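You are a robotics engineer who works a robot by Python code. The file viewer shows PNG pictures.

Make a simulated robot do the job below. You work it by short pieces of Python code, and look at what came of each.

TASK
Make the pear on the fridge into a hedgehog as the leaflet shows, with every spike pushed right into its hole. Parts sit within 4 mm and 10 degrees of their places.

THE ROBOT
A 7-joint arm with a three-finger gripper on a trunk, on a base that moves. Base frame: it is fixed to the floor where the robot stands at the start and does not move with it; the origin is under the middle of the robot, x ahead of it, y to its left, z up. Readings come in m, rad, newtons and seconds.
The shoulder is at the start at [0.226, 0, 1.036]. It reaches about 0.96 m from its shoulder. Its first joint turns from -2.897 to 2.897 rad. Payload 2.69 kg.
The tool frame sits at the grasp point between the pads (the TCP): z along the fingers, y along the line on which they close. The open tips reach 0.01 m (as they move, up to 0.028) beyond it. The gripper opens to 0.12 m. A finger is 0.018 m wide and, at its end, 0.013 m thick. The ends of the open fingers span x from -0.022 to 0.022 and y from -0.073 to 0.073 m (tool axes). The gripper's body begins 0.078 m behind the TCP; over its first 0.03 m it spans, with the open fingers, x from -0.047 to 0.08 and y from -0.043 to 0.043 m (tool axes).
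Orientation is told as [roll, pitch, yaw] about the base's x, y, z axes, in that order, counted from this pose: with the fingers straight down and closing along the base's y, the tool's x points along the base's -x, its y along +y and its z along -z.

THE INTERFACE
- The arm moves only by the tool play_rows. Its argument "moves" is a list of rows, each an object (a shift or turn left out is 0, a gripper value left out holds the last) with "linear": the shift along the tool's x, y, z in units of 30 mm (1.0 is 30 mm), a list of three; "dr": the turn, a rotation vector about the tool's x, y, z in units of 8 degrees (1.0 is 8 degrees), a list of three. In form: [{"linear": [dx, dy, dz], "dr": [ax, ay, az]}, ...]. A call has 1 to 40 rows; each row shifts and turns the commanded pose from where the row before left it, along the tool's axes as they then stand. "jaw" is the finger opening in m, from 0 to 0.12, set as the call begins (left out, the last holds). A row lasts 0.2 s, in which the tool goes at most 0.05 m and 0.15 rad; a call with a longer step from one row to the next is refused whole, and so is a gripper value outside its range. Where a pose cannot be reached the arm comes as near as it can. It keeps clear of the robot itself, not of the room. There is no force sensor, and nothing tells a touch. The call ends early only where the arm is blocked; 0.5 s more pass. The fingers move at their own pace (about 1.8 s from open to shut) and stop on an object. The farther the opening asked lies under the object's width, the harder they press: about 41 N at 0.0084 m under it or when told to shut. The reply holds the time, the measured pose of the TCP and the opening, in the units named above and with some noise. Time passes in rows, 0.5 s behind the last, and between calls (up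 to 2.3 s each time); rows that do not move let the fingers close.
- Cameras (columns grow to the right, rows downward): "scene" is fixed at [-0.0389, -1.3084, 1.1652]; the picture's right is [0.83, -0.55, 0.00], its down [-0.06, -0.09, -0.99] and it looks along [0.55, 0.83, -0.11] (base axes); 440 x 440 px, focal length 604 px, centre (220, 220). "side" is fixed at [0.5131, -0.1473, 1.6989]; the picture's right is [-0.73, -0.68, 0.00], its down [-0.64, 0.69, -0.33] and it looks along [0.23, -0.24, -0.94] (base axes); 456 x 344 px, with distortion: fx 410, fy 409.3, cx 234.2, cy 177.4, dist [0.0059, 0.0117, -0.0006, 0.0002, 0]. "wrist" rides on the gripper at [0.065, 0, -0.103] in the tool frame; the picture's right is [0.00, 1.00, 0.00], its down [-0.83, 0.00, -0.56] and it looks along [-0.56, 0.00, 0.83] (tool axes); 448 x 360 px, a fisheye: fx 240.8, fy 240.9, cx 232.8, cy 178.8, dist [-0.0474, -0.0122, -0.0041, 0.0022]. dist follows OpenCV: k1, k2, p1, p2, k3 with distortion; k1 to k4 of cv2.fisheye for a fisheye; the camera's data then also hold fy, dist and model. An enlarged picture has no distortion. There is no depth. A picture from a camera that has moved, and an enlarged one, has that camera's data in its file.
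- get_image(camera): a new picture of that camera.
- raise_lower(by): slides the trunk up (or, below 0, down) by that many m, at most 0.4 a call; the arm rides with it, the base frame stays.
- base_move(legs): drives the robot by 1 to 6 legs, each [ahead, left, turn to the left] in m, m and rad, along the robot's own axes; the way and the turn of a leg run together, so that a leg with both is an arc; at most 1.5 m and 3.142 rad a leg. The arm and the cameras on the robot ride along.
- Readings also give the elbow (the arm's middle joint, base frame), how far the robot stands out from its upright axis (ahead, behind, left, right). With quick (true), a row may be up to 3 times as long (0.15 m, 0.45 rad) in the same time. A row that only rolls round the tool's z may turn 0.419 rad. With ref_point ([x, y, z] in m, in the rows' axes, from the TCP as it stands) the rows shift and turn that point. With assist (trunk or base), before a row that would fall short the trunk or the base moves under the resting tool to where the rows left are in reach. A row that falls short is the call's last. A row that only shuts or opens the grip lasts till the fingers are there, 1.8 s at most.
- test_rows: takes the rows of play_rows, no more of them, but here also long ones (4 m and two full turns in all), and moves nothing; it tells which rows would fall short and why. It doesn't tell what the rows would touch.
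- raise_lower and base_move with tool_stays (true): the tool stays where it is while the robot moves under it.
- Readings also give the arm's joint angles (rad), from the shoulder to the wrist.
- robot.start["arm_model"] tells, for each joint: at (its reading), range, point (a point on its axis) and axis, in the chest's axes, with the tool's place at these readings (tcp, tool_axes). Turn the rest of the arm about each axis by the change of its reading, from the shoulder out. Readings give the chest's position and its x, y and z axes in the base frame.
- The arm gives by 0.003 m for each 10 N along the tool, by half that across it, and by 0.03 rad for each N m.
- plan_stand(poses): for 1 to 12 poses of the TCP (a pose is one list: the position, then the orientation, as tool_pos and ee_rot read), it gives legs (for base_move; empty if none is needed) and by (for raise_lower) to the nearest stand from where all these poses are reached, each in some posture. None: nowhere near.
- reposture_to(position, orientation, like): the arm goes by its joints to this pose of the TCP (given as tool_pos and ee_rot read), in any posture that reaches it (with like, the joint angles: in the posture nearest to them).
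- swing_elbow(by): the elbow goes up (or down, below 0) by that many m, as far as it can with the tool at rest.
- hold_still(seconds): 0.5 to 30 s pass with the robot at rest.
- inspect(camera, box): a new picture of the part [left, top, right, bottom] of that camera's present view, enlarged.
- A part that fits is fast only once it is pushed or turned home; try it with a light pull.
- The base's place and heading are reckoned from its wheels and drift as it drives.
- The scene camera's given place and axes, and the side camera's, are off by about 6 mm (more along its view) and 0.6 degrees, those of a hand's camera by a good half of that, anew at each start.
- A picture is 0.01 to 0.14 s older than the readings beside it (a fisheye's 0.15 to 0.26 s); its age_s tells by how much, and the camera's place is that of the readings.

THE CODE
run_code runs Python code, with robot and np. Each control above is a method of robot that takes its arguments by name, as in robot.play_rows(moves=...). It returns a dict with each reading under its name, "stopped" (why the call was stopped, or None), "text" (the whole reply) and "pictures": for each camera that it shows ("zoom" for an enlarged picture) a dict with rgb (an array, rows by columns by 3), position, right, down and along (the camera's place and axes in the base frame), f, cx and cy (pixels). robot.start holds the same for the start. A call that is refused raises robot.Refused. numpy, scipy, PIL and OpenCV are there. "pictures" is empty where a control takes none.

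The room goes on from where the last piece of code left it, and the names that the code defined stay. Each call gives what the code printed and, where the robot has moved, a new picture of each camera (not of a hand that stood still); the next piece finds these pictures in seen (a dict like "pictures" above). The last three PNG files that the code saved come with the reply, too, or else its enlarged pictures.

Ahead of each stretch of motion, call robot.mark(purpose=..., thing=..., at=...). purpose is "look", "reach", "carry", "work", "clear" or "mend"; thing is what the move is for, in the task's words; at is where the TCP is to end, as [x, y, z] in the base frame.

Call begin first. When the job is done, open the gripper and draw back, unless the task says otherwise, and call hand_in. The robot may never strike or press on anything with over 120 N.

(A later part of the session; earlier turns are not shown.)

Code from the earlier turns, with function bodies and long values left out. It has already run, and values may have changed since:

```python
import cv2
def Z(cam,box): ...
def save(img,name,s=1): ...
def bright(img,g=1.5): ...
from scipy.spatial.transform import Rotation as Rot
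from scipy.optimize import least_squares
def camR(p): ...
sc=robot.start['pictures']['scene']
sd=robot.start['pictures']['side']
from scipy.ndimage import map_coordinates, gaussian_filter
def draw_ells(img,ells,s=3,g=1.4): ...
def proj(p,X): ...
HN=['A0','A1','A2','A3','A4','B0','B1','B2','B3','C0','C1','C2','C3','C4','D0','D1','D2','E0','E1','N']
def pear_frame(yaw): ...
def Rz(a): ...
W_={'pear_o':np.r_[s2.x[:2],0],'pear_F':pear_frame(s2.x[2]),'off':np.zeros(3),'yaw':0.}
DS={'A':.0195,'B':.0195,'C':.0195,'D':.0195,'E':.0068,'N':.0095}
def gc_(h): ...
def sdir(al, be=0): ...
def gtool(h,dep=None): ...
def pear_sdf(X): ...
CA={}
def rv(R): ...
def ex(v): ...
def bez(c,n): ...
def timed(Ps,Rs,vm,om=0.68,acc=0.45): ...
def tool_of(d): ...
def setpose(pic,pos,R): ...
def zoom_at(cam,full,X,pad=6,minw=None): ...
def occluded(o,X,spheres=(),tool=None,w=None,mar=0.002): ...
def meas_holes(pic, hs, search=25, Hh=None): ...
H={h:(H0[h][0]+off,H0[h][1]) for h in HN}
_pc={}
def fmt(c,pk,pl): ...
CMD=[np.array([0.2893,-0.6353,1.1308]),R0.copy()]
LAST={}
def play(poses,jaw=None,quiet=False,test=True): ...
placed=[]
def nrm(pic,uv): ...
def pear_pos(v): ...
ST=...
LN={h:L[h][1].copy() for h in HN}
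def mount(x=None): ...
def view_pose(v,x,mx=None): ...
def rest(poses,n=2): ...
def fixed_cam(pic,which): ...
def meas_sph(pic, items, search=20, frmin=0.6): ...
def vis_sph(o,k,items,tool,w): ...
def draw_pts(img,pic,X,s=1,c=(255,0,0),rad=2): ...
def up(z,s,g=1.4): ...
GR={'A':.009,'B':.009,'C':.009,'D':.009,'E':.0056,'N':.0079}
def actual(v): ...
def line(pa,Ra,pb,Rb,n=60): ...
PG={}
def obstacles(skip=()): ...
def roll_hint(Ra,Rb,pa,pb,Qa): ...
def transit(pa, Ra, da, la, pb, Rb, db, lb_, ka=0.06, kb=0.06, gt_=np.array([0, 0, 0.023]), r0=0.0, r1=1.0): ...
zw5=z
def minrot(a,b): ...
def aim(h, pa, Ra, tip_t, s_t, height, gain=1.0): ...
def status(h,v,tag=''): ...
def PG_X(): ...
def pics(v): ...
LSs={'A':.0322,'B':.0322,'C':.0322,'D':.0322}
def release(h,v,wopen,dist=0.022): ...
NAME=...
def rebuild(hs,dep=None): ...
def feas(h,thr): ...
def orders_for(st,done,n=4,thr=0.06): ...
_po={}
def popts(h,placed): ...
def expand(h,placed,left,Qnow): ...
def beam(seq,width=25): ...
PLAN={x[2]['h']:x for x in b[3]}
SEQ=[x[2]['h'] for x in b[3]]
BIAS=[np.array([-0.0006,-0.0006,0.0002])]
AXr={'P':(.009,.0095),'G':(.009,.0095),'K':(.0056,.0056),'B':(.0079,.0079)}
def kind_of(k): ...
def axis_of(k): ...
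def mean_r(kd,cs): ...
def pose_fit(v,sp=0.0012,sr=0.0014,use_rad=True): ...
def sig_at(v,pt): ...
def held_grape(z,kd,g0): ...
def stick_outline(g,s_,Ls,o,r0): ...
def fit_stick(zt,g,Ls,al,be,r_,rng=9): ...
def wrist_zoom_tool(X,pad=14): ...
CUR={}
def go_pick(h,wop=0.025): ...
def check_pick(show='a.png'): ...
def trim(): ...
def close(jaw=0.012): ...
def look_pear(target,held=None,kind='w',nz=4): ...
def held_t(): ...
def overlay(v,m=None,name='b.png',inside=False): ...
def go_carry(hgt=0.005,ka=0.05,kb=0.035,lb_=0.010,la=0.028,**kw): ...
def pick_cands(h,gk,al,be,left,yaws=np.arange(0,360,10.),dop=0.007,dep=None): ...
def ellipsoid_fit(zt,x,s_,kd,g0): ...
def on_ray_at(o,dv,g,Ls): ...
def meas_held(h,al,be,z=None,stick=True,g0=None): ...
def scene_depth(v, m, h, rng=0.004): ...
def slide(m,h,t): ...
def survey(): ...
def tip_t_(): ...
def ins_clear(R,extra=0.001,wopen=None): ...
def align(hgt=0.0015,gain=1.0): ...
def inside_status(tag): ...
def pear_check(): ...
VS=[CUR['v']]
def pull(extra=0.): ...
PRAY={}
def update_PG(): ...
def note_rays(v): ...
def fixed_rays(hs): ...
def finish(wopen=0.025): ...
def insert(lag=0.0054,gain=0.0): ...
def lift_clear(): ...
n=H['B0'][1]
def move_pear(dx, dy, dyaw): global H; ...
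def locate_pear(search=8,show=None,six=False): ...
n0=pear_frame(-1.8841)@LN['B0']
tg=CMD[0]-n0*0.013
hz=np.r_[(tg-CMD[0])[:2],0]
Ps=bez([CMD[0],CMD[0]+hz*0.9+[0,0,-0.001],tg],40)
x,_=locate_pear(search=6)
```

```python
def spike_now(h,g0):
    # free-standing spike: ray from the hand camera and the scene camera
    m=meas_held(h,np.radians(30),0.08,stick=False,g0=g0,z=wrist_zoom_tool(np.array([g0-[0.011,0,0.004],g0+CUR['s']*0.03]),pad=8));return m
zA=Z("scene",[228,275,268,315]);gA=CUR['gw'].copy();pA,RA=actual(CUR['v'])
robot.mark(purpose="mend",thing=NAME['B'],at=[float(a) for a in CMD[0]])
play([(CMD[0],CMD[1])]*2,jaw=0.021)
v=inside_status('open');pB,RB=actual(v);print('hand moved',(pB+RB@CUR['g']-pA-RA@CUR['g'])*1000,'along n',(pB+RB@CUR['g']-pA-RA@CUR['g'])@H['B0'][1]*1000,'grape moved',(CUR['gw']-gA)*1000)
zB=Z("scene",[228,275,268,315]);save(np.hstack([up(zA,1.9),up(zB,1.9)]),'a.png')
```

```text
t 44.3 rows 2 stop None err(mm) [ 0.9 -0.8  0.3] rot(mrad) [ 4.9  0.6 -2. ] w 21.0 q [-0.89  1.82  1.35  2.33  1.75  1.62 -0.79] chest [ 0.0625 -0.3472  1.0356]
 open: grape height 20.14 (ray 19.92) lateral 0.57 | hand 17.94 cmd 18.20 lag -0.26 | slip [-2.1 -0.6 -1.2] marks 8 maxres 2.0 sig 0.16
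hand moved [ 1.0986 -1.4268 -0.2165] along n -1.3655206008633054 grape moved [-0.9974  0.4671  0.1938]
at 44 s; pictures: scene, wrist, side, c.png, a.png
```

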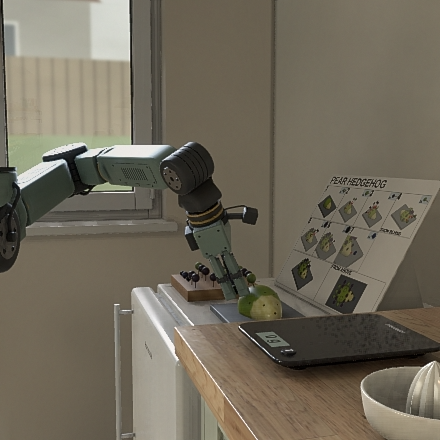

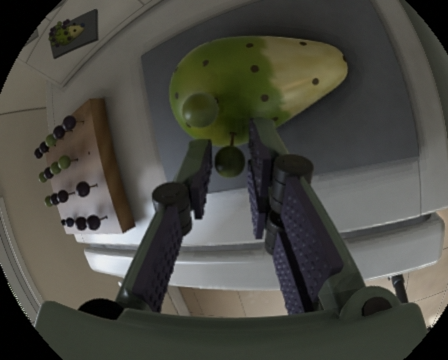

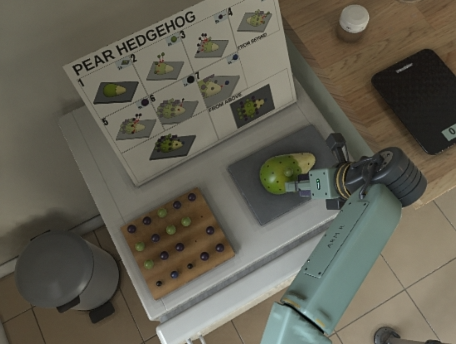

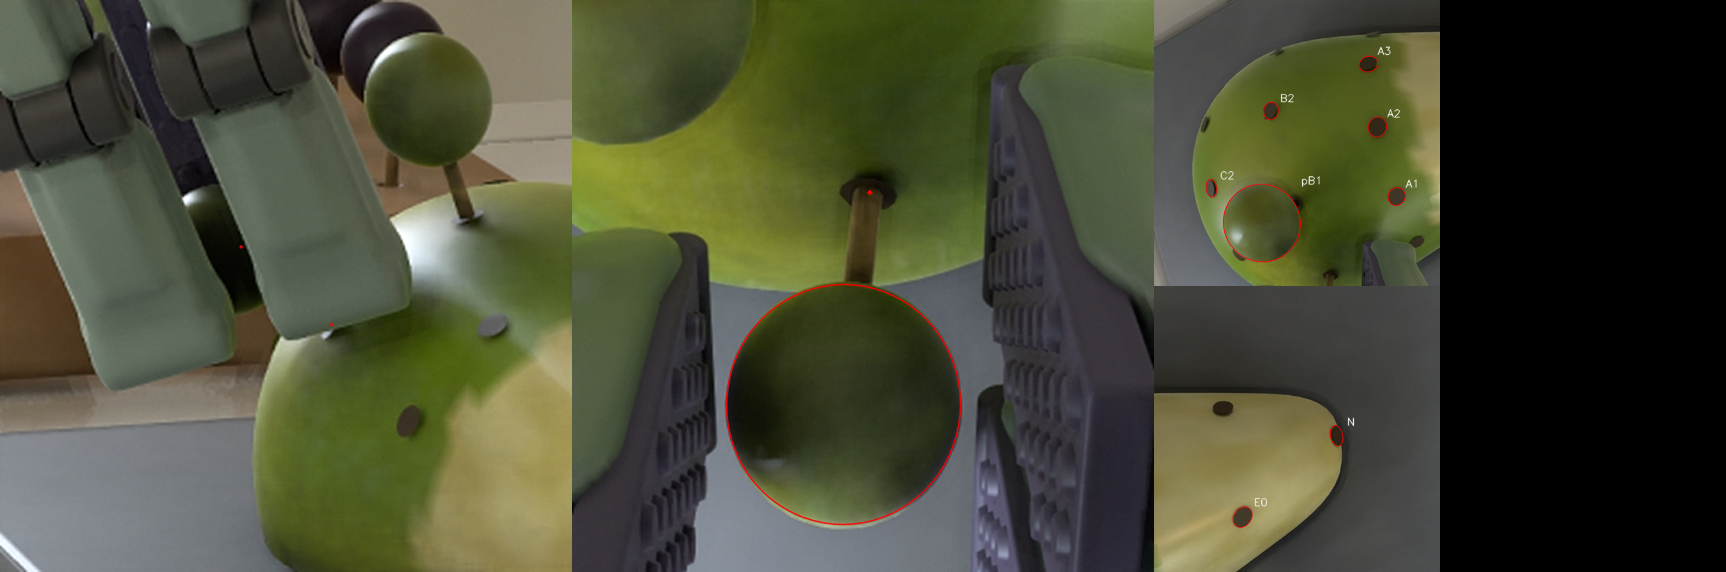

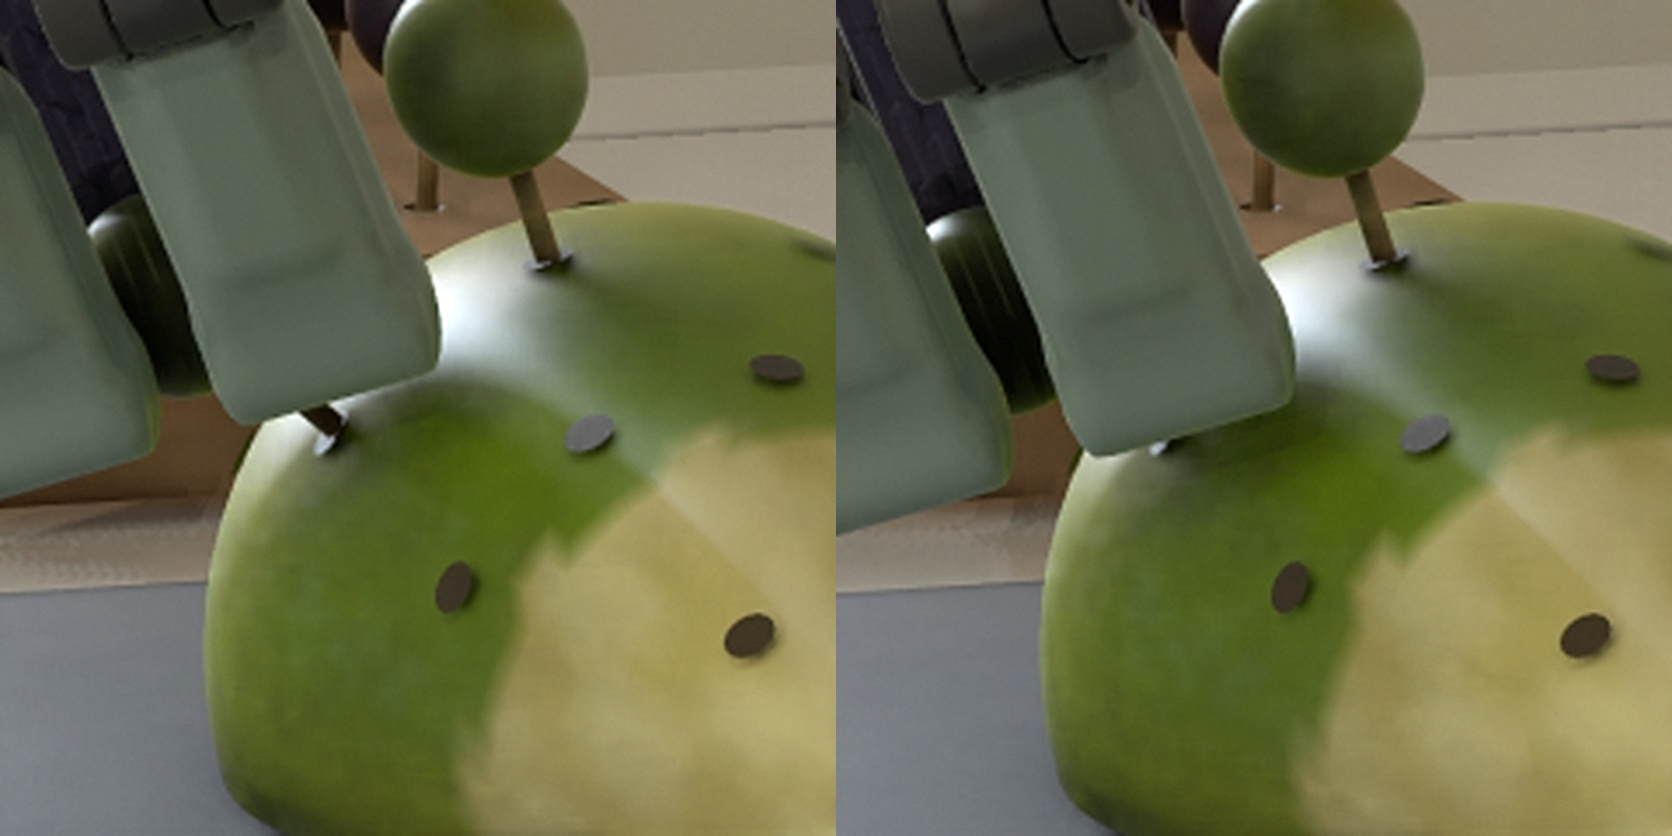

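```python
def ell_outline(o,c,s_,kd,n_=60):
    a,cc=AXr[kd];S_=np.eye(3)+(a/cc-1)*np.outer(s_,s_);Si=np.linalg.inv(S_);v=(c-o)@S_;D=np.linalg.norm(v);v/=D;e1=np.cross(v,[0.1,0.2,1]);e1/=np.linalg.norm(e1);e2=np.cross(v,e1)
    t=np.linspace(0,2*np.pi,n_,endpoint=False);return c+(-v*a*a/D+a*np.sqrt(1-a*a/D/D)*(np.cos(t)[:,None]*e1+np.sin(t)[:,None]*e2))@Si
n=H['B0'][1];mp,_=mount();ims=[]
for z,(p_,R_),gw in ((zA,(pA,RA),gA),(zB,(pB,RB),CUR['gw'])):
    o=p_+R_@mp;dv=(gw-o)/np.linalg.norm(gw-o);zc=fixed_cam(z,'scene');im=up(z,3.0,2.0)
    for t,c in ((-0.001,(0,0,255)),(0,(255,0,0)),(0.001,(255,255,0)),(0.002,(0,255,255))):
        g=gw+dv*t;e=g-H['B0'][0];draw_pts(im,zc,ell_outline(zc['position'],g,n,'G',120),3.0,c=c,rad=1);print(t,'height %.2f'%(e@n*1000),'lat',np.round((e-n*(e@n))*1000,2))
    ims.append(im[230:760,60:560])
save(np.hstack(ims),'a.png',1.6)
z=zoom_at('side',fixed_cam(sd,'side'),CUR['gw'][None],minw=50);save(draw_pts(up(z,2,1.8),fixed_cam(z,'side'),ell_outline(fixed_cam(z,'side')['position'],CUR['gw'],n,'G'),2,rad=1),'b.png')
```

```text
-0.001 height 19.64 lat [ 0.92 -0.67  1.45]
0 height 19.14 lat [ 0.64 -0.13  0.84]
0.001 height 18.65 lat [0.35 0.42 0.23]
0.002 height 18.15 lat [ 0.07  0.96 -0.39]
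-0.001 height 20.62 lat [ 0.66 -0.51  1.05]
0 height 20.14 lat [0.37 0.05 0.43]
0.001 height 19.65 lat [ 0.09  0.6  -0.19]
0.002 height 19.17 lat [-0.19  1.16 -0.8 ]
at 44 s; pictures: a.png, b.png
```

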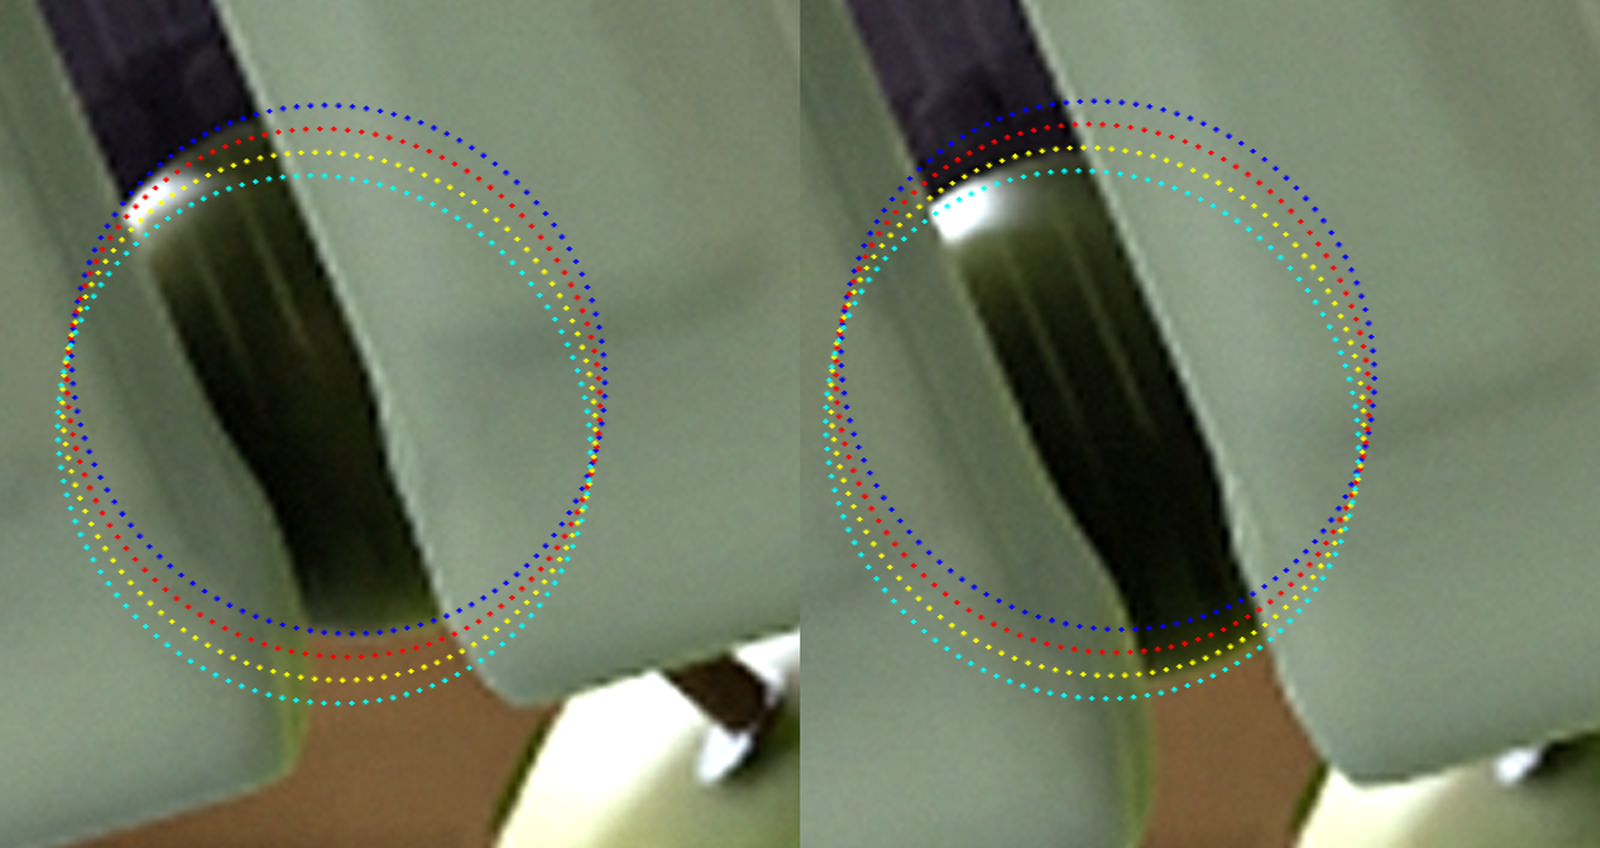

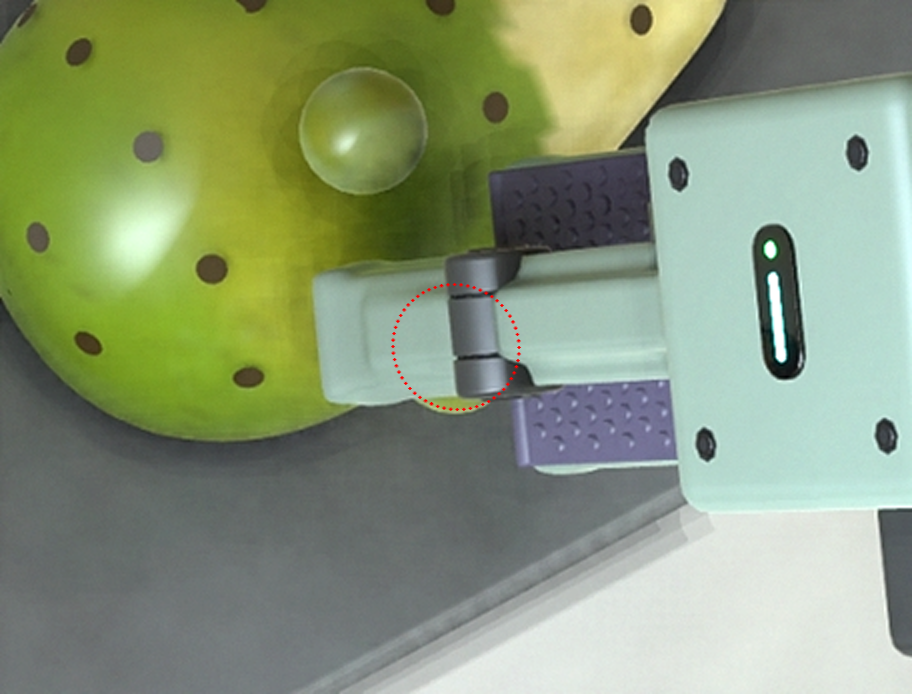

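```python
o=pB+RB@mp;gw=CUR['gw']+0.0013*(CUR['gw']-o)/np.linalg.norm(CUR['gw']-o);print((gw-pB)@RB*1000)
gt=gtool('B0',0.0045);robot.mark(purpose="mend",thing=NAME['B'],at=[float(a) for a in gw-RB@gt])
dl=gw-(pB+RB@gt);play(rest([(CMD[0]+dl*0.5,CMD[1]),(CMD[0]+dl,CMD[1])]));CUR['g']=gt.copy();v=inside_status('centred');p_,R_=actual(v);print('grape in tool',(gw-p_)@R_*1000)
lagf=CUR['hp']-CUR['hc']
play([(CMD[0],CMD[1])],jaw=0.012);v=inside_status('closed');p_,R_=actual(v);CUR['g']=(CUR['gw']-p_)@R_;inside_status('closed')
n=H['B0'][1];robot.mark(purpose="work",thing=NAME['B'],at=[float(a) for a in CMD[0]+n*0.015])
for st_ in (0.001,0.001):
    play(rest([(CMD[0]+n*st_,CMD[1])]));inside_status('out');print('   raylag %.2f'%((CUR['ghr']-CUR['hc'])*1000));x,_=locate_pear(search=6)
    if np.abs(x[:2]).max()>0.0004: break
```

```text
[-4.199  -0.1879 24.2813]
t 45.2 rows 4 stop None err(mm) [ 0.5 -0.   0.6] rot(mrad) [ 4.9  0.6 -2. ] w 21.0 q [-0.91  1.82  1.35  2.34  1.75  1.61 -0.79] chest [ 0.0624 -0.3471  1.0356]
 centred: grape height 20.23 (ray 19.96) lateral 0.53 | hand 19.34 cmd 19.77 lag -0.44 | slip [ 0.2 -0.4 -1.1] marks 9 maxres 10.1 sig 0.21
grape in tool [-0.4681 -0.1626 23.1445]
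t 46.0 rows 1 stop None err(mm) [ 0.4 -0.1  0.4] rot(mrad) [ 4.8  2.  -4.3] w 17.2 q [-0.91  1.82  1.35  2.34  1.75  1.61 -0.79] chest [ 0.0624 -0.3472  1.0356]
 closed: grape height 19.49 (ray 19.85) lateral 0.68 | hand 19.57 cmd 19.77 lag -0.21 | slip [ 0.5 -0.1 -0.2] marks 9 maxres 8.5 sig 0.16
 closed: grape height 19.39 (ray 19.80) lateral 0.76 | hand 19.45 cmd 19.70 lag -0.25 | slip [-0.  -0.   0.1] marks 9 maxres 8.6 sig 0.16
t 46.7 rows 3 stop None err(mm) [ 1.1 -0.4 -0.3] rot(mrad) [ 4.8  2.  -4.3] w 17.2 q [-0.91  1.82  1.35  2.34  1.75  1.61 -0.79] chest [ 0.0624 -0.3472  1.0356]
 out: grape height 19.47 (ray 19.81) lateral 0.59 | hand 19.57 cmd 20.70 lag -1.14 | slip [-0.  -0.   0.1] marks 8 maxres 2.2 sig 0.19
   raylag -0.90
 pear shift [-0.01 -0.01 -0.02] +- [0.03 0.03 0.63] n 22 side 16 maxres 2.6
t 47.6 rows 3 stop None err(mm) [ 0.  -1.5  0. ] rot(mrad) [ 2.2 -1.  -2.3] w 17.2 q [-0.91  1.82  1.35  2.34  1.75  1.62 -0.79] chest [ 0.0627 -0.3472  1.0355]
 out: grape height 20.24 (ray 20.65) lateral 0.73 | hand 20.34 cmd 21.70 lag -1.36 | slip [-0.  -0.   0.1] marks 7 maxres 1.7 sig 0.20
   raylag -1.05
 pear shift [-0.   -0.01 -0.01] +- [0.03 0.03 0.63] n 22 side 16 maxres 1.1
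at 48 s; pictures: scene, wrist, side, c.png
```

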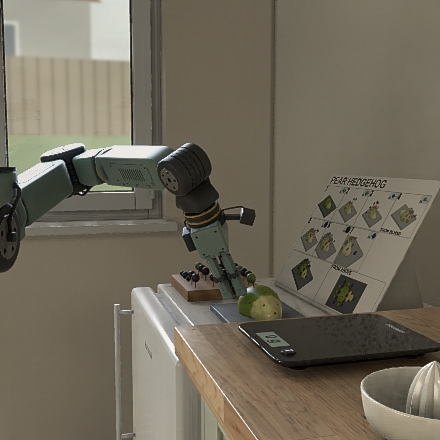

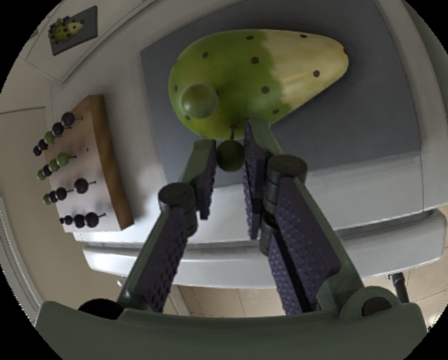

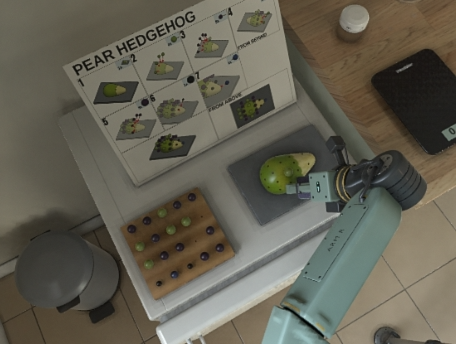

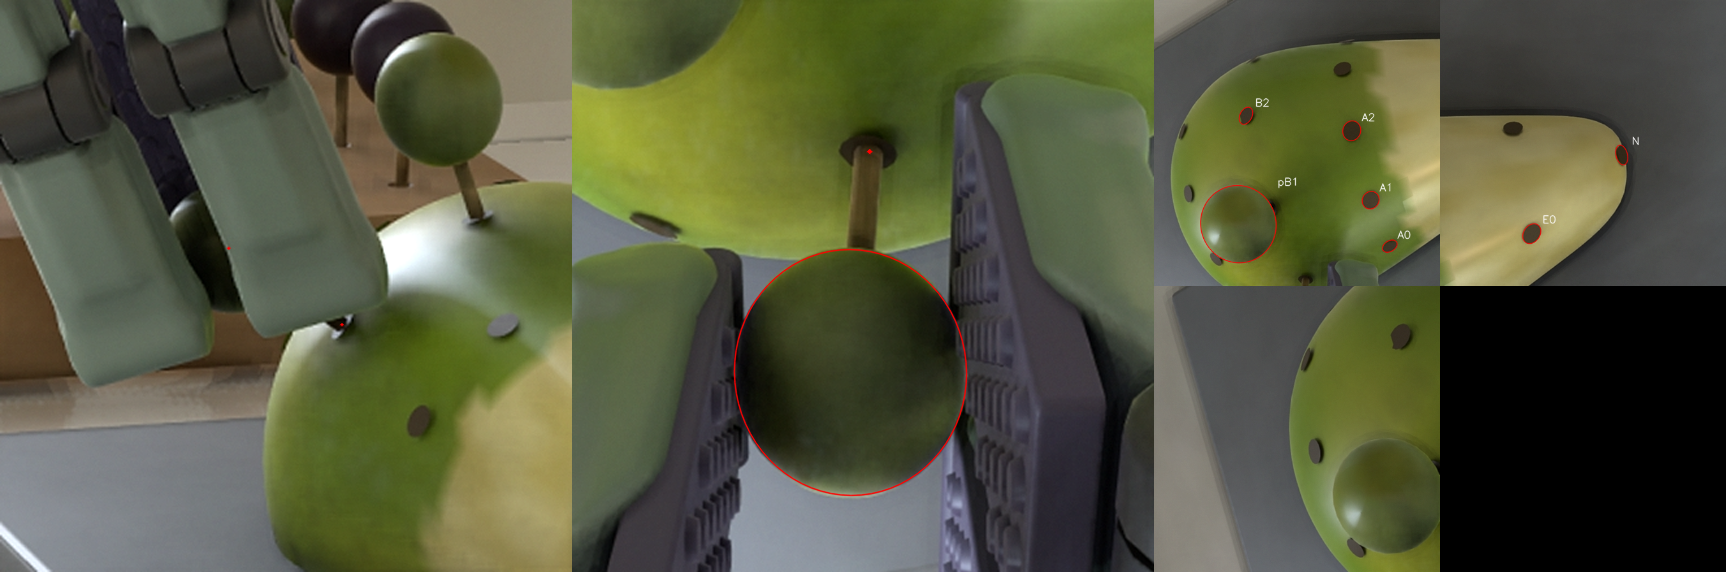

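```python
for st_ in (0.004,0.005,0.005):
    play(rest([(CMD[0]+n*st_/2,CMD[1]),(CMD[0]+n*st_,CMD[1])]));inside_status('out');print('   raylag %.2f'%((CUR['ghr']-CUR['hc'])*1000));x,_=locate_pear(search=12)
    if np.abs(x[:2]).max()>0.0004: break
else: e=survey()
```

```text
t 48.5 rows 4 stop None err(mm) [ 1.  -2.6  0.2] rot(mrad) [ 5.5  1.4 -1. ] w 17.2 q [-0.91  1.82  1.34  2.35  1.74  1.62 -0.79] chest [ 0.0625 -0.3471  1.0356]
 out: grape height 25.14 (ray 25.42) lateral 0.52 | hand 25.21 cmd 25.70 lag -0.49 | slip [-0.  -0.   0.1] marks 9 maxres 1.9 sig 0.15
   raylag -0.29
 pear shift [-0.01 -0.01 -0.02] +- [0.03 0.03 0.62] n 22 side 16 maxres 1.1
t 49.4 rows 4 stop None err(mm) [ 0.3 -0.4 -0.2] rot(mrad) [ 5.6 -0.  -1.7] w 17.2 q [-0.92  1.82  1.32  2.36  1.73  1.63 -0.8 ] chest [ 0.0625 -0.3471  1.0356]
 out: grape height 30.66 (ray 31.01) lateral 0.70 | hand 30.72 cmd 30.70 lag 0.01 | slip [-0.  -0.   0.1] marks 9 maxres 1.4 sig 0.16
   raylag 0.31
 pear shift [-0.01 -0.01 -0.01] +- [0.03 0.03 0.62] n 24 side 17 maxres 3.6
t 50.3 rows 4 stop None err(mm) [-0.7 -1.1  0.1] rot(mrad) [ 4.8  2.  -2.3] w 17.2 q [-0.93  1.82  1.31  2.37  1.72  1.63 -0.79] chest [ 0.0625 -0.3472  1.0356]
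 out: grape height 35.83 (ray 35.83) lateral 0.18 | hand 35.44 cmd 35.70 lag -0.26 | slip [ 0.2 -0.1 -0.6] marks 9 maxres 1.5 sig 0.17
   raylag 0.13
 pear shift [-0.01 -0.   -0.03] +- [0.03 0.03 0.61] n 24 side 17 maxres 4.4
 wrist g [ 0.66  0.36 22.26] fit 0.047 n 123 | scene slide 2.0 vis 14 q 2.41
 held g [-0.09  0.35 23.67] al,be [34.9  4.1] | marks 10 of 12 maxres 1.4 sig 0.14
 tip height 2.90 lateral(tool) [ 0.22 -0.42 -0.1 ] |0.49| angle 3.0 act-cmd [ 0.71 -0.45  0.68]
at 50 s; pictures: scene, wrist, side, c.png, b.png
```

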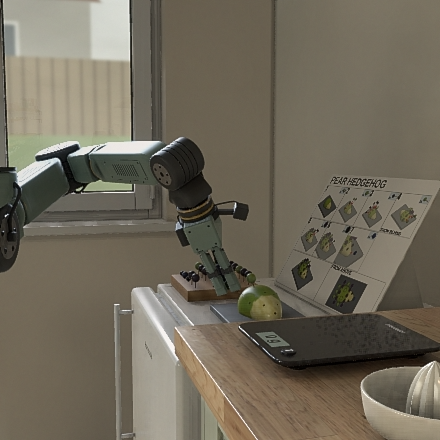

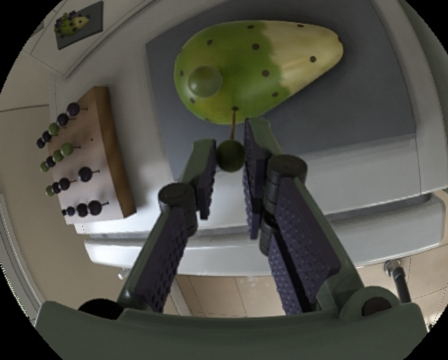

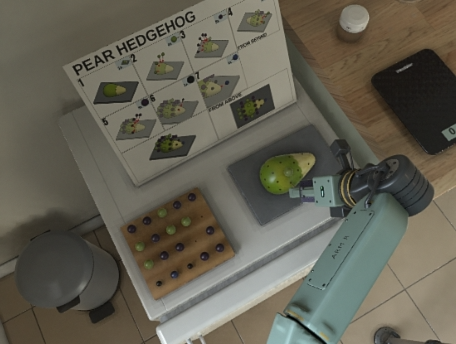

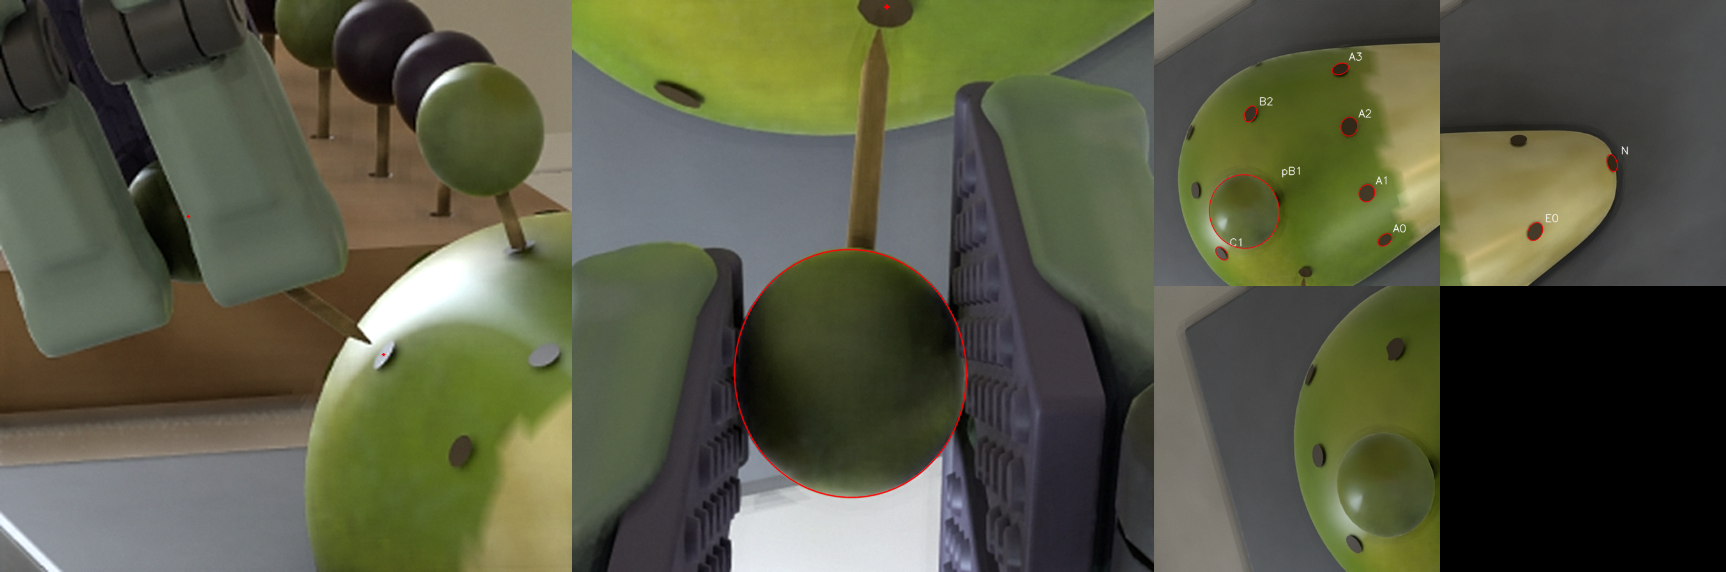

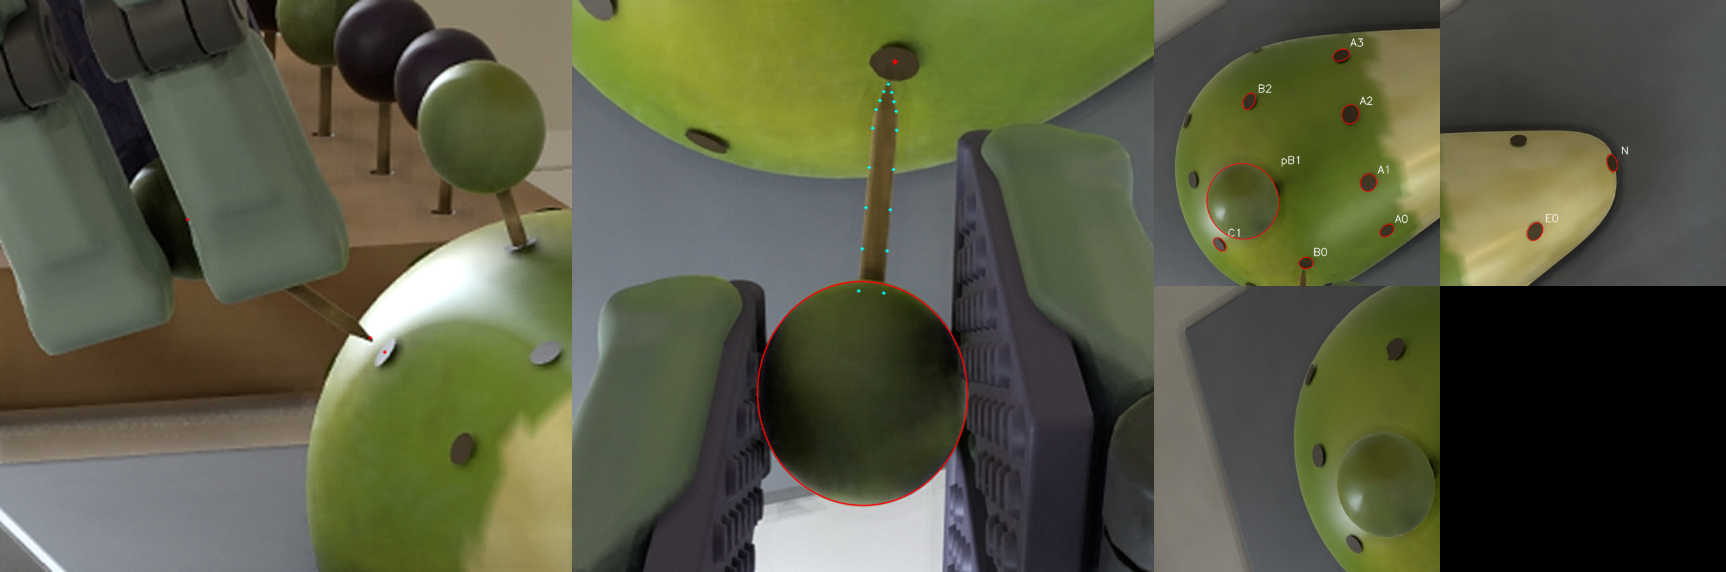

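```python
m=CUR['m'];z=m['z'];zt=setpose(z,*mount());t,nv,q=scene_depth(CUR['v'],m,'B0');print(t);slide(m,'B0',t);print(m['g']*1000,np.degrees([m['al'],m['be']]))
def prof_img(zt,g,s_,kd,half=7):
    U=proj(zt,ell_outline(zt['position'],g,s_,kd,240));c=U.mean(0);dv=U-c;dv/=np.linalg.norm(dv,axis=1)[:,None];o=np.argsort(np.arctan2(dv[:,1],dv[:,0]));U,dv=U[o],dv[o]
    rs=np.arange(-half,half+.01,0.1);X=U[None]+rs[:,None,None]*dv[None]
    return np.stack([map_coordinates(zt['rgb'][...,c].astype(float),[X[...,1]-.5,X[...,0]-.5],order=1) for c in range(3)],2),rs,U,dv
ims=[]
for zt_,g_,s_ in ((zt,m['g'],m['s']),(setpose(zw5,*mount()),np.array([-0.0002,0.00045,0.0233]),sdir(np.radians(21.5),0.026))):
    I,rs,U,dv=prof_img(zt_,g_,s_,'G');I=cv2.resize(bright(I,1.7),(1440,423));I[211,::6]=(255,0,0);ims.append(I)
save(np.vstack(ims),'a.png');print(z['f'],zw5['f'])
```

```text
0.0003999999999999924
[-0.2814  0.3521 24.0247] [35.0744  4.1421]
1229.7 1263.6
at 50 s; pictures: a.png
```

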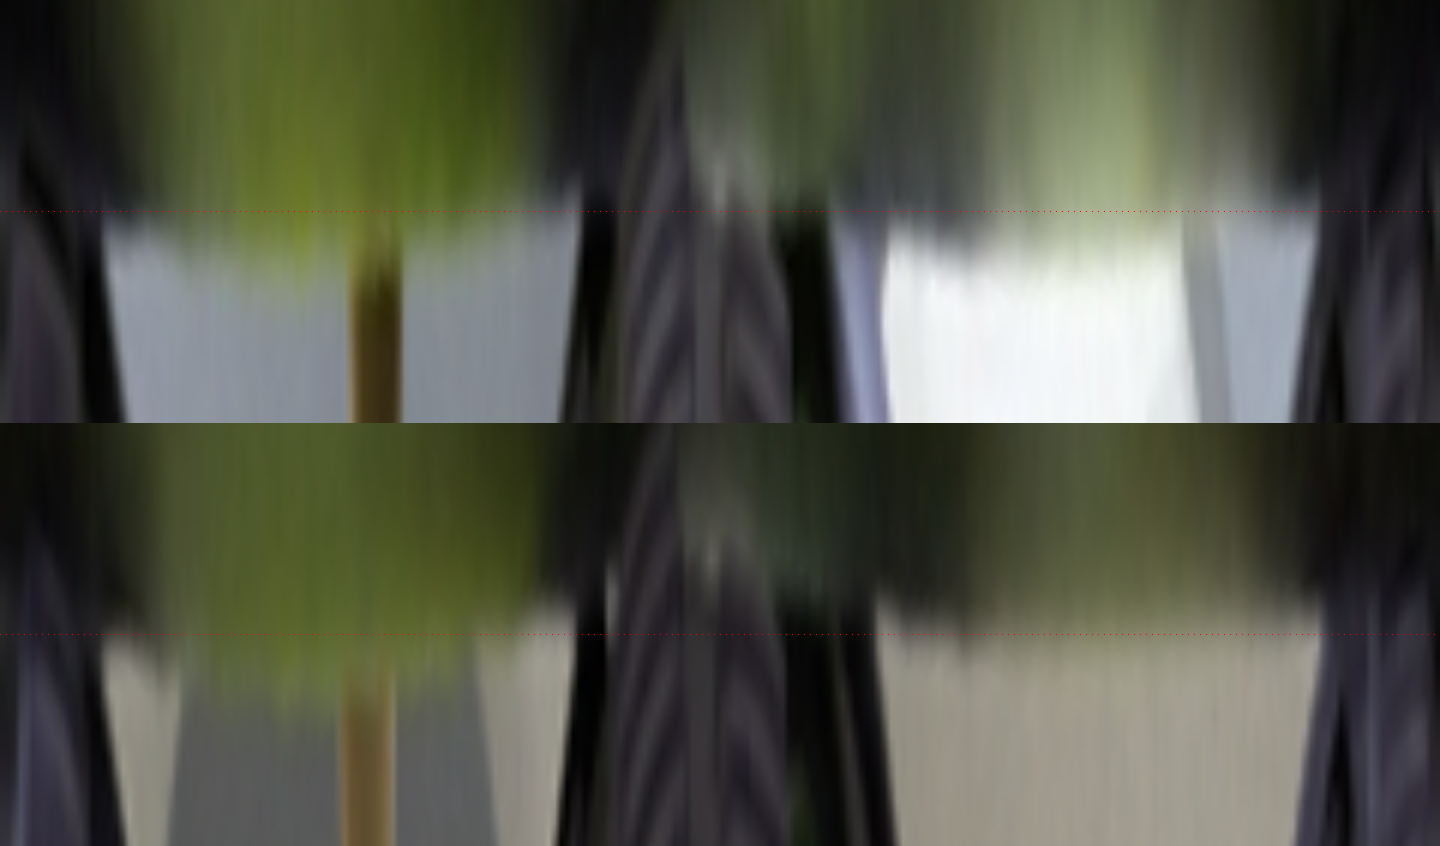

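```python
def lin_edges(zt,g,s_,kd,wv=None):
    I,rs,U,dv=prof_img(zt,g,s_,kd,half=7);I=(I/255)**2.2;I=gaussian_filter(I,(1,0.8,0),mode=('nearest','wrap','nearest'));out=[];r0=np.zeros(len(U));ct=np.zeros(len(U))
    for j in range(len(U)):
        c=0.
        for it in range(4):
            a=np.array([np.interp(c-2.2,rs,I[:,j,k]) for k in range(3)]);b=np.array([np.interp(c+2.2,rs,I[:,j,k]) for k in range(3)]);d_=b-a
            f=(I[:,j]-a)@d_/max(d_@d_,1e-12);k=(rs>c-2.2)&(rs<c+2.2);c=float(np.clip(c+2.2-np.clip(f[k],-0.2,1.2).sum()*0.1,-4,4))
        r0[j]=c;ct[j]=np.linalg.norm(d_)/(np.linalg.norm(a)+np.linalg.norm(b)+0.02)
    pts=U+r0[:,None]*dv;o=zt['position'];D=np.c_[nrm(zt,pts),np.ones(len(pts))]@camR(zt).T;D/=np.linalg.norm(D,axis=1)[:,None]
    near=o+D*((g-o)@D.T)[:,None];wv=wv or LAST['d']['gripper_width']
    tip_side=(near-g)@s_>0;k=(np.abs(near[:,1])<wv/2-0.0012)&(ct>0.12)&(np.abs(r0)<3.8)&~(tip_side&(np.abs(near[:,1]-g[1]-s_[1]*0.009)<0.002))
    return D[k],ct[k]
def ell_res(o,D,g,s_,a,c):
    S_=np.eye(3)+(a/c-1)*np.outer(s_,s_);Ds=D@S_;Ds/=np.linalg.norm(Ds,axis=1)[:,None];return (np.linalg.norm(np.cross((g-o)@S_,Ds),axis=1)-a)*1000
CAL=[(zt,m['g'].copy(),m['s'].copy(),0.0172),(setpose(zw5,*mount()),np.array([-0.0002,0.00045,0.0233]),sdir(np.radians(21.5),0.026),0.0168)]
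def calib_one(zt_,g_,s_,wv,kd='G'):
    D,ct=lin_edges(zt_,g_,s_,kd,wv);o=zt_['position'];dg=(g_-o)/np.linalg.norm(g_-o);e1=np.cross(dg,[0,1,0]);e1/=np.linalg.norm(e1);e2=np.cross(dg,e1)
    s=least_squares(lambda x:ell_res(o,D,g_+x[0]*e1+x[1]*e2,s_,x[2],x[3])*np.minimum(ct/0.3,1),[0,0,.009,.0095],x_scale=0.001,loss='cauchy',f_scale=0.04);return s.x*1000,np.median(np.abs(s.fun)),len(D)
for c_ in CAL: print(calib_one(*c_))
pa,Ra=actual(CUR['v']);vv=CUR['v'];full=setpose(seen['wrist'],*view_pose(vv,vv['x']))
```

```text
(array([-0.0295, -0.0399,  9.0948,  9.6967]), np.float64(0.02378784315971213), 130)
(array([ 0.0075, -0.0153,  8.9633,  9.5249]), np.float64(0.016352508037410052), 126)
at 50 s; pictures: none, as the robot has not moved
```

```python
AXr['P']=AXr['G']=(.00902,.0096)
def insert(lag=0.0044,gain=0.7):
    h=CUR['h'];pa,Ra=actual(CUR['v']);n=H[h][1];tp_=tip_t_();h0=(pa+Ra@tp_-H[h][0])@n
    CUR['lag0']=(pa+Ra@CUR['g']-CMD[0]-CMD[1]@CUR['g'])@n;CUR['neutral']=(CUR['lag0']+BIAS[0]@n)/2
    over=lag+CUR['neutral']-CUR['lag0']+0.0003;t1=min(0.0005,h0-0.001);t2=DS[h[0]]-LSs[h[0]]
    # the tip goes to the mouth first; the hand turns into line while the stick slides in
    _,R2=aim(h,pa,Ra,tp_,CUR['s'],t2,gain);dR=R2@CMD[1].T;ck=ins_clear(dR@Ra);print(' clearance when in',ck,'free lag %.2f'%(CUR['lag0']*1000))
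    assert ck['fing-grape'][0]>0.3 and ck['fing-env'][0]>0.5 and ck['body'][0]>8
    hs=np.r_[np.linspace(h0,t1,20),np.linspace(t1,t2-over,60)[1:]];f=np.r_[np.linspace(0,1,20),np.ones(59)];a=np.clip((t1-hs)/0.008,0,1)
    Ras=Rot.from_rotvec(a[:,None]*rv(dR)).as_matrix()@Ra;e0=pa+Ra@tp_-H[h][0]-n*h0;tips=H[h][0]+hs[:,None]*n+(1-f)[:,None]*e0
    sl=Ras@CUR['s'];sl-=n*(sl@n)[:,None];tips+=sl*(np.clip(-hs,0,0.014)*0.5)[:,None]
    Ps=tips-Ras@tp_+(CMD[0]-pa);Rs=Ras@Ra.T@CMD[1]
    robot.mark(purpose="work",thing=NAME[h[0]],at=[float(a) for a in Ps[-1]+n*over])
    play(rest(timed(Ps,Rs,np.r_[np.full(20,0.008),np.full(59,0.018)],acc=0.1)));return inside_status('pressed')
def pull(net=0.0007):
    h=CUR['h'];n=H[h][1];d_=CUR['hp']-CUR['hc']-(CUR['neutral']-net);g0=CUR['ghr']
    play(rest([(CMD[0]+n*d_*0.65,CMD[1]),(CMD[0]+n*d_,CMD[1])]));v=inside_status('pulled');print(' spike moved by %.2f'%((CUR['ghr']-g0)*1000));return CUR['ghr']-g0
CUR.update(g=m['g'],s=m['s'])
v=insert();x,_=locate_pear(search=6)
if np.abs(x[:2]).max()<0.0003 and CUR['ghr']<0.0186: mv=pull()
```

```text
clearance when in {'fing-grape': (12.1, 17), 'fing-env': (5.9, 17), 'body': (79.0, 0)} free lag -0.20
t 52.4 rows 10 stop None err(mm) [-2.4 -0.4  2.2] rot(mrad) [ 4.8  0.7 -1.2] w 17.0 q [-0.87  1.83  1.36  2.3   1.72  1.64 -0.78] chest [ 0.0609 -0.3464  1.0354]
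 pressed: grape height 17.36 (ray 17.49) lateral 0.37 | hand 16.75 cmd 13.20 lag 3.55 | slip [-0.1  0.1 -0.7] marks 8 maxres 3.1 sig 0.17
 pear shift [ 0.   -0.01 -0.09] +- [0.04 0.03 0.62] n 21 side 15 maxres 1.1
t 53.3 rows 4 stop None err(mm) [ 0.5 -1.4 -0.5] rot(mrad) [ 1.6 -4.5 -3. ] w 17.0 q [-0.88  1.82  1.36  2.31  1.74  1.64 -0.78] chest [ 0.064  -0.3472  1.0348]
 pulled: grape height 17.44 (ray 17.72) lateral 0.61 | hand 16.63 cmd 17.36 lag -0.73 | slip [-0.3  0.1 -0.8] marks 8 maxres 2.3 sig 0.16
 spike moved by 0.22
at 53 s; pictures: scene, wrist, side, c.png
```

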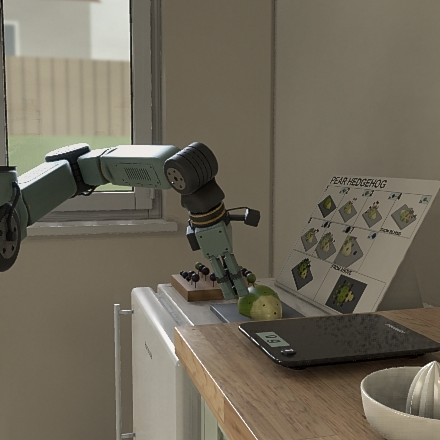

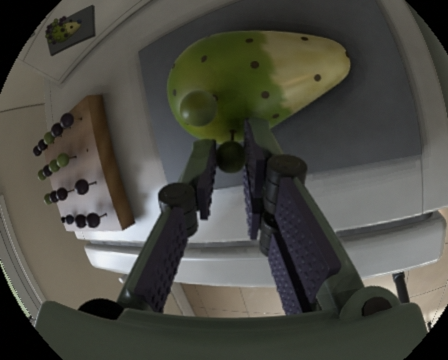

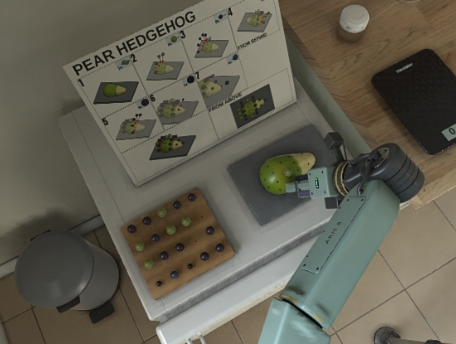

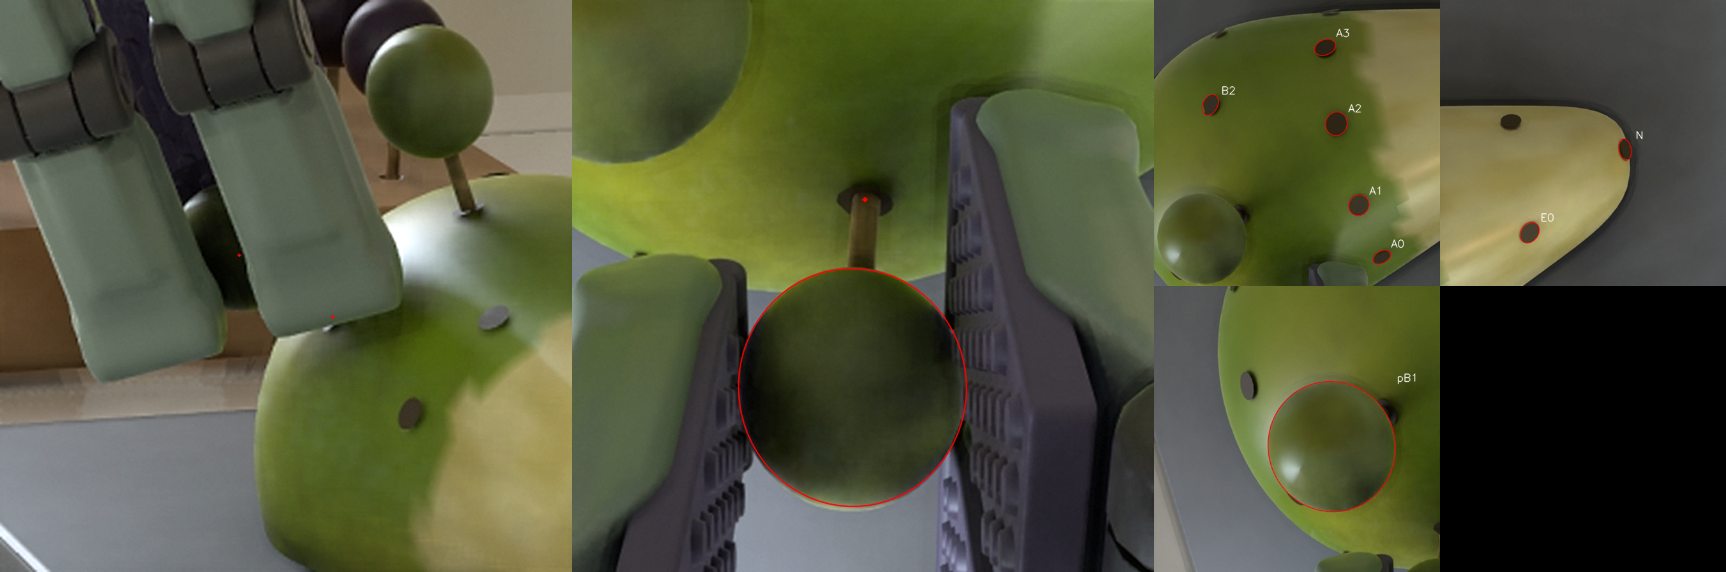

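```python
def report(hs=None):
    for h in hs or placed:
        n=H[h][1];e=PG[h]-H[h][0];l=e-n*(e@n);dn=np.array([0,0,-1.])+n*n[2];dn/=np.linalg.norm(dn)
        print('  %s height %.2f sag %.2f side %.2f rays %d'%(h,e@n*1000,l@dn*1000,l@np.cross(n,dn)*1000,len(PRAY.get(h,[]))))
def finish(wopen=0.025):
    h=CUR['h'];v=CUR['v'];pa,Ra=actual(v);mp,_=mount();o=pa+Ra@mp;dv=CUR['gw']-o;PRAY[h]=[(o,dv/np.linalg.norm(dv),0.0009)];note_rays(v)
    placed.append(h);release(h,v,wopen);update_PG()
def after(hs=None):
    r_=locate_pear(search=8)
    if r_ is not None and (np.abs(r_[0])>np.maximum(3*r_[1],[0.00012,0.00012,0.002])).any(): move_pear(*r_[0]);print(' pear model moved')
    hs=hs or placed[-1:];fixed_rays(hs);update_PG();report(hs)
def replan(seq=None,width=14):
    todo=[h for h in (seq or SEQ) if h not in placed];_po.clear();_pc.clear()
    for h in todo: CA[h].pop('m',None)
    b=beam(todo,width)
    for x in b[3]: print(fmt(*x))
    PLAN.update({x[2]['h']:x for x in b[3]})
finish();rebuild([h for h in HN if h not in placed]);replan()
e=go_pick('B2');after(['B0','B1'])
z=Z("scene",[223,255,297,329]);save(draw_pts(up(z,2.4),fixed_cam(z,'scene'),np.array([gc_(k) for k in placed]+[H[k][0] for k in placed]),2.4),'b.png')
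```

```text
release 0 {'fing-grape': (12.6, 9), 'fing-env': (6.1, 0), 'body': (79.0, 13)} own 3.4
t 55.3 rows 5 stop None err(mm) [ 0.  -0.9 -0.2] rot(mrad) [ 5.5  0.1 -3. ] w 24.4 q [-0.87  1.84  1.3   2.31  1.67  1.67 -0.79] chest [ 0.0637 -0.3471  1.0349]
B2<-g14 cost 1.25 par (40.0, 10.0, 0.0) cl 6.3 ce 58 m 0.14 q7 -1.25 | yaw 270 cg 5.4 m 0.26 q7 -1.40
B3<-g24 cost 1.73 par (135.0, 25.0, -10.0) cl 7.1 ce 36 m 0.13 q7 -2.68 | yaw 270 cg 5.0 m 0.30 q7 -1.15
C4<-g34 cost 1.94 par (105.0, 40.0, -10.0) cl 6.3 ce 31 m 0.23 q7 -2.52 | yaw 300 cg 10.3 m 0.48 q7 -1.62
C0<-g13 cost 1.39 par (270.0, 25.0, 0.0) cl 7.2 ce 26 m 0.48 q7 -1.02 | yaw 280 cg 4.9 m 0.29 q7 -1.52
C1<-g01 cost 1.29 par (355.0, 15.0, 0.0) cl 6.4 ce 33 m 0.39 q7 -2.61 | yaw 300 cg 5.4 m 0.39 q7 -2.23
C2<-g10 cost 0.73 par (45.0, 25.0, 5.0) cl 5.8 ce 59 m 0.42 q7 -2.58 | yaw 330 cg 13.5 m 0.25 q7 -2.72
C3<-g12 cost 1.81 par (105.0, 40.0, 0.0) cl 4.1 ce 79 m 0.22 q7 -2.74 | yaw 330 cg 9.0 m 0.47 q7 -2.48
D0<-g21 cost 2.00 par (260.0, 25.0, 0.0) cl 4.9 ce 16 m 0.52 q7 0.12 | yaw 260 cg 4.9 m 0.24 q7 -1.27
D2<-g22 cost 1.63 par (205.0, 25.0, 10.0) cl 5.9 ce 46 m 0.18 q7 1.68 | yaw 130 cg 7.1 m 0.18 q7 0.54
D1<-g32 cost 1.86 par (265.0, 5.0, -10.0) cl 4.3 ce 27 m 0.35 q7 0.36 | yaw 90 cg 5.8 m 0.20 q7 1.58
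A4<-g33 cost 3.23 par (235.0, 45.0, -10.0) cl 4.5 ce 21 m 0.07 q7 2.26 | yaw 110 cg 6.0 m 0.14 q7 1.16
A0<-g31 cost 2.18 par (100.0, 25.0, -10.0) cl 9.0 ce 36 m 0.11 q7 -0.61 | yaw 80 cg 7.5 m 0.19 q7 1.43
A1<-g00 cost 1.27 par (190.0, 15.0, 0.0) cl 5.2 ce 130 m 0.37 q7 -1.62 | yaw 240 cg 50.0 m 0.24 q7 -1.24
A3<-g23 cost 2.40 par (350.0, 0.0, 10.0) cl 5.6 ce 34 m 0.07 q7 0.10 | yaw 220 cg 50.0 m 0.22 q7 -0.74
A2<-g30 cost 2.50 par (65.0, 25.0, -5.0) cl 3.3 ce 54 m 0.05 q7 -0.21 | yaw 130 cg 50.0 m 0.13 q7 0.73
E0<-g04 cost 2.15 par (80.0, 0.0, 0.0) cl 4.0 ce 52 m 0.19 q7 -0.14 | yaw 180 cg 4.6 m 0.30 q7 0.03
E1<-g02 cost 3.06 par (100.0, 0.0, 0.0) cl 4.0 ce 26 m 0.04 q7 -1.63 | yaw 230 cg 8.6 m 0.30 q7 -1.03
N<-g03 cost 2.93 par (175.0, 10.0, 0.0) cl 6.1 ce 19 m 0.08 q7 -2.61 | yaw 280 cg 50.0 m 0.30 q7 -1.71
B2 g14 reach {'fing-grape': (5.0, 252), 'fing-env': (13.3, 257), 'body': (79.0, 39)}
t 59.4 rows 20 stop None err(mm) [ 0.  -0.5  0.1] rot(mrad) [-0.4 -3.  -0.7] w 24.4 q [-1.05  1.7   1.44  1.18  1.33  1.77 -1.43] chest [ 0.0616 -0.3458  1.0355]
 grape in tool [ 0.95 -0.47 22.37] +-0.20 n 5 maxres 2.3 act-cmd [-0.06 -1.82 -0.3 ]
 pear shift [-0.   -0.01 -0.06] +- [0.03 0.03 0.61] n 24 side 17 maxres 2.1
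  B0 height 17.98 sag 0.57 side -0.17 rays 3
  B1 height 17.87 sag 0.10 side -0.58 rays 7
at 59 s; pictures: scene, wrist, side, a.png, b.png
```

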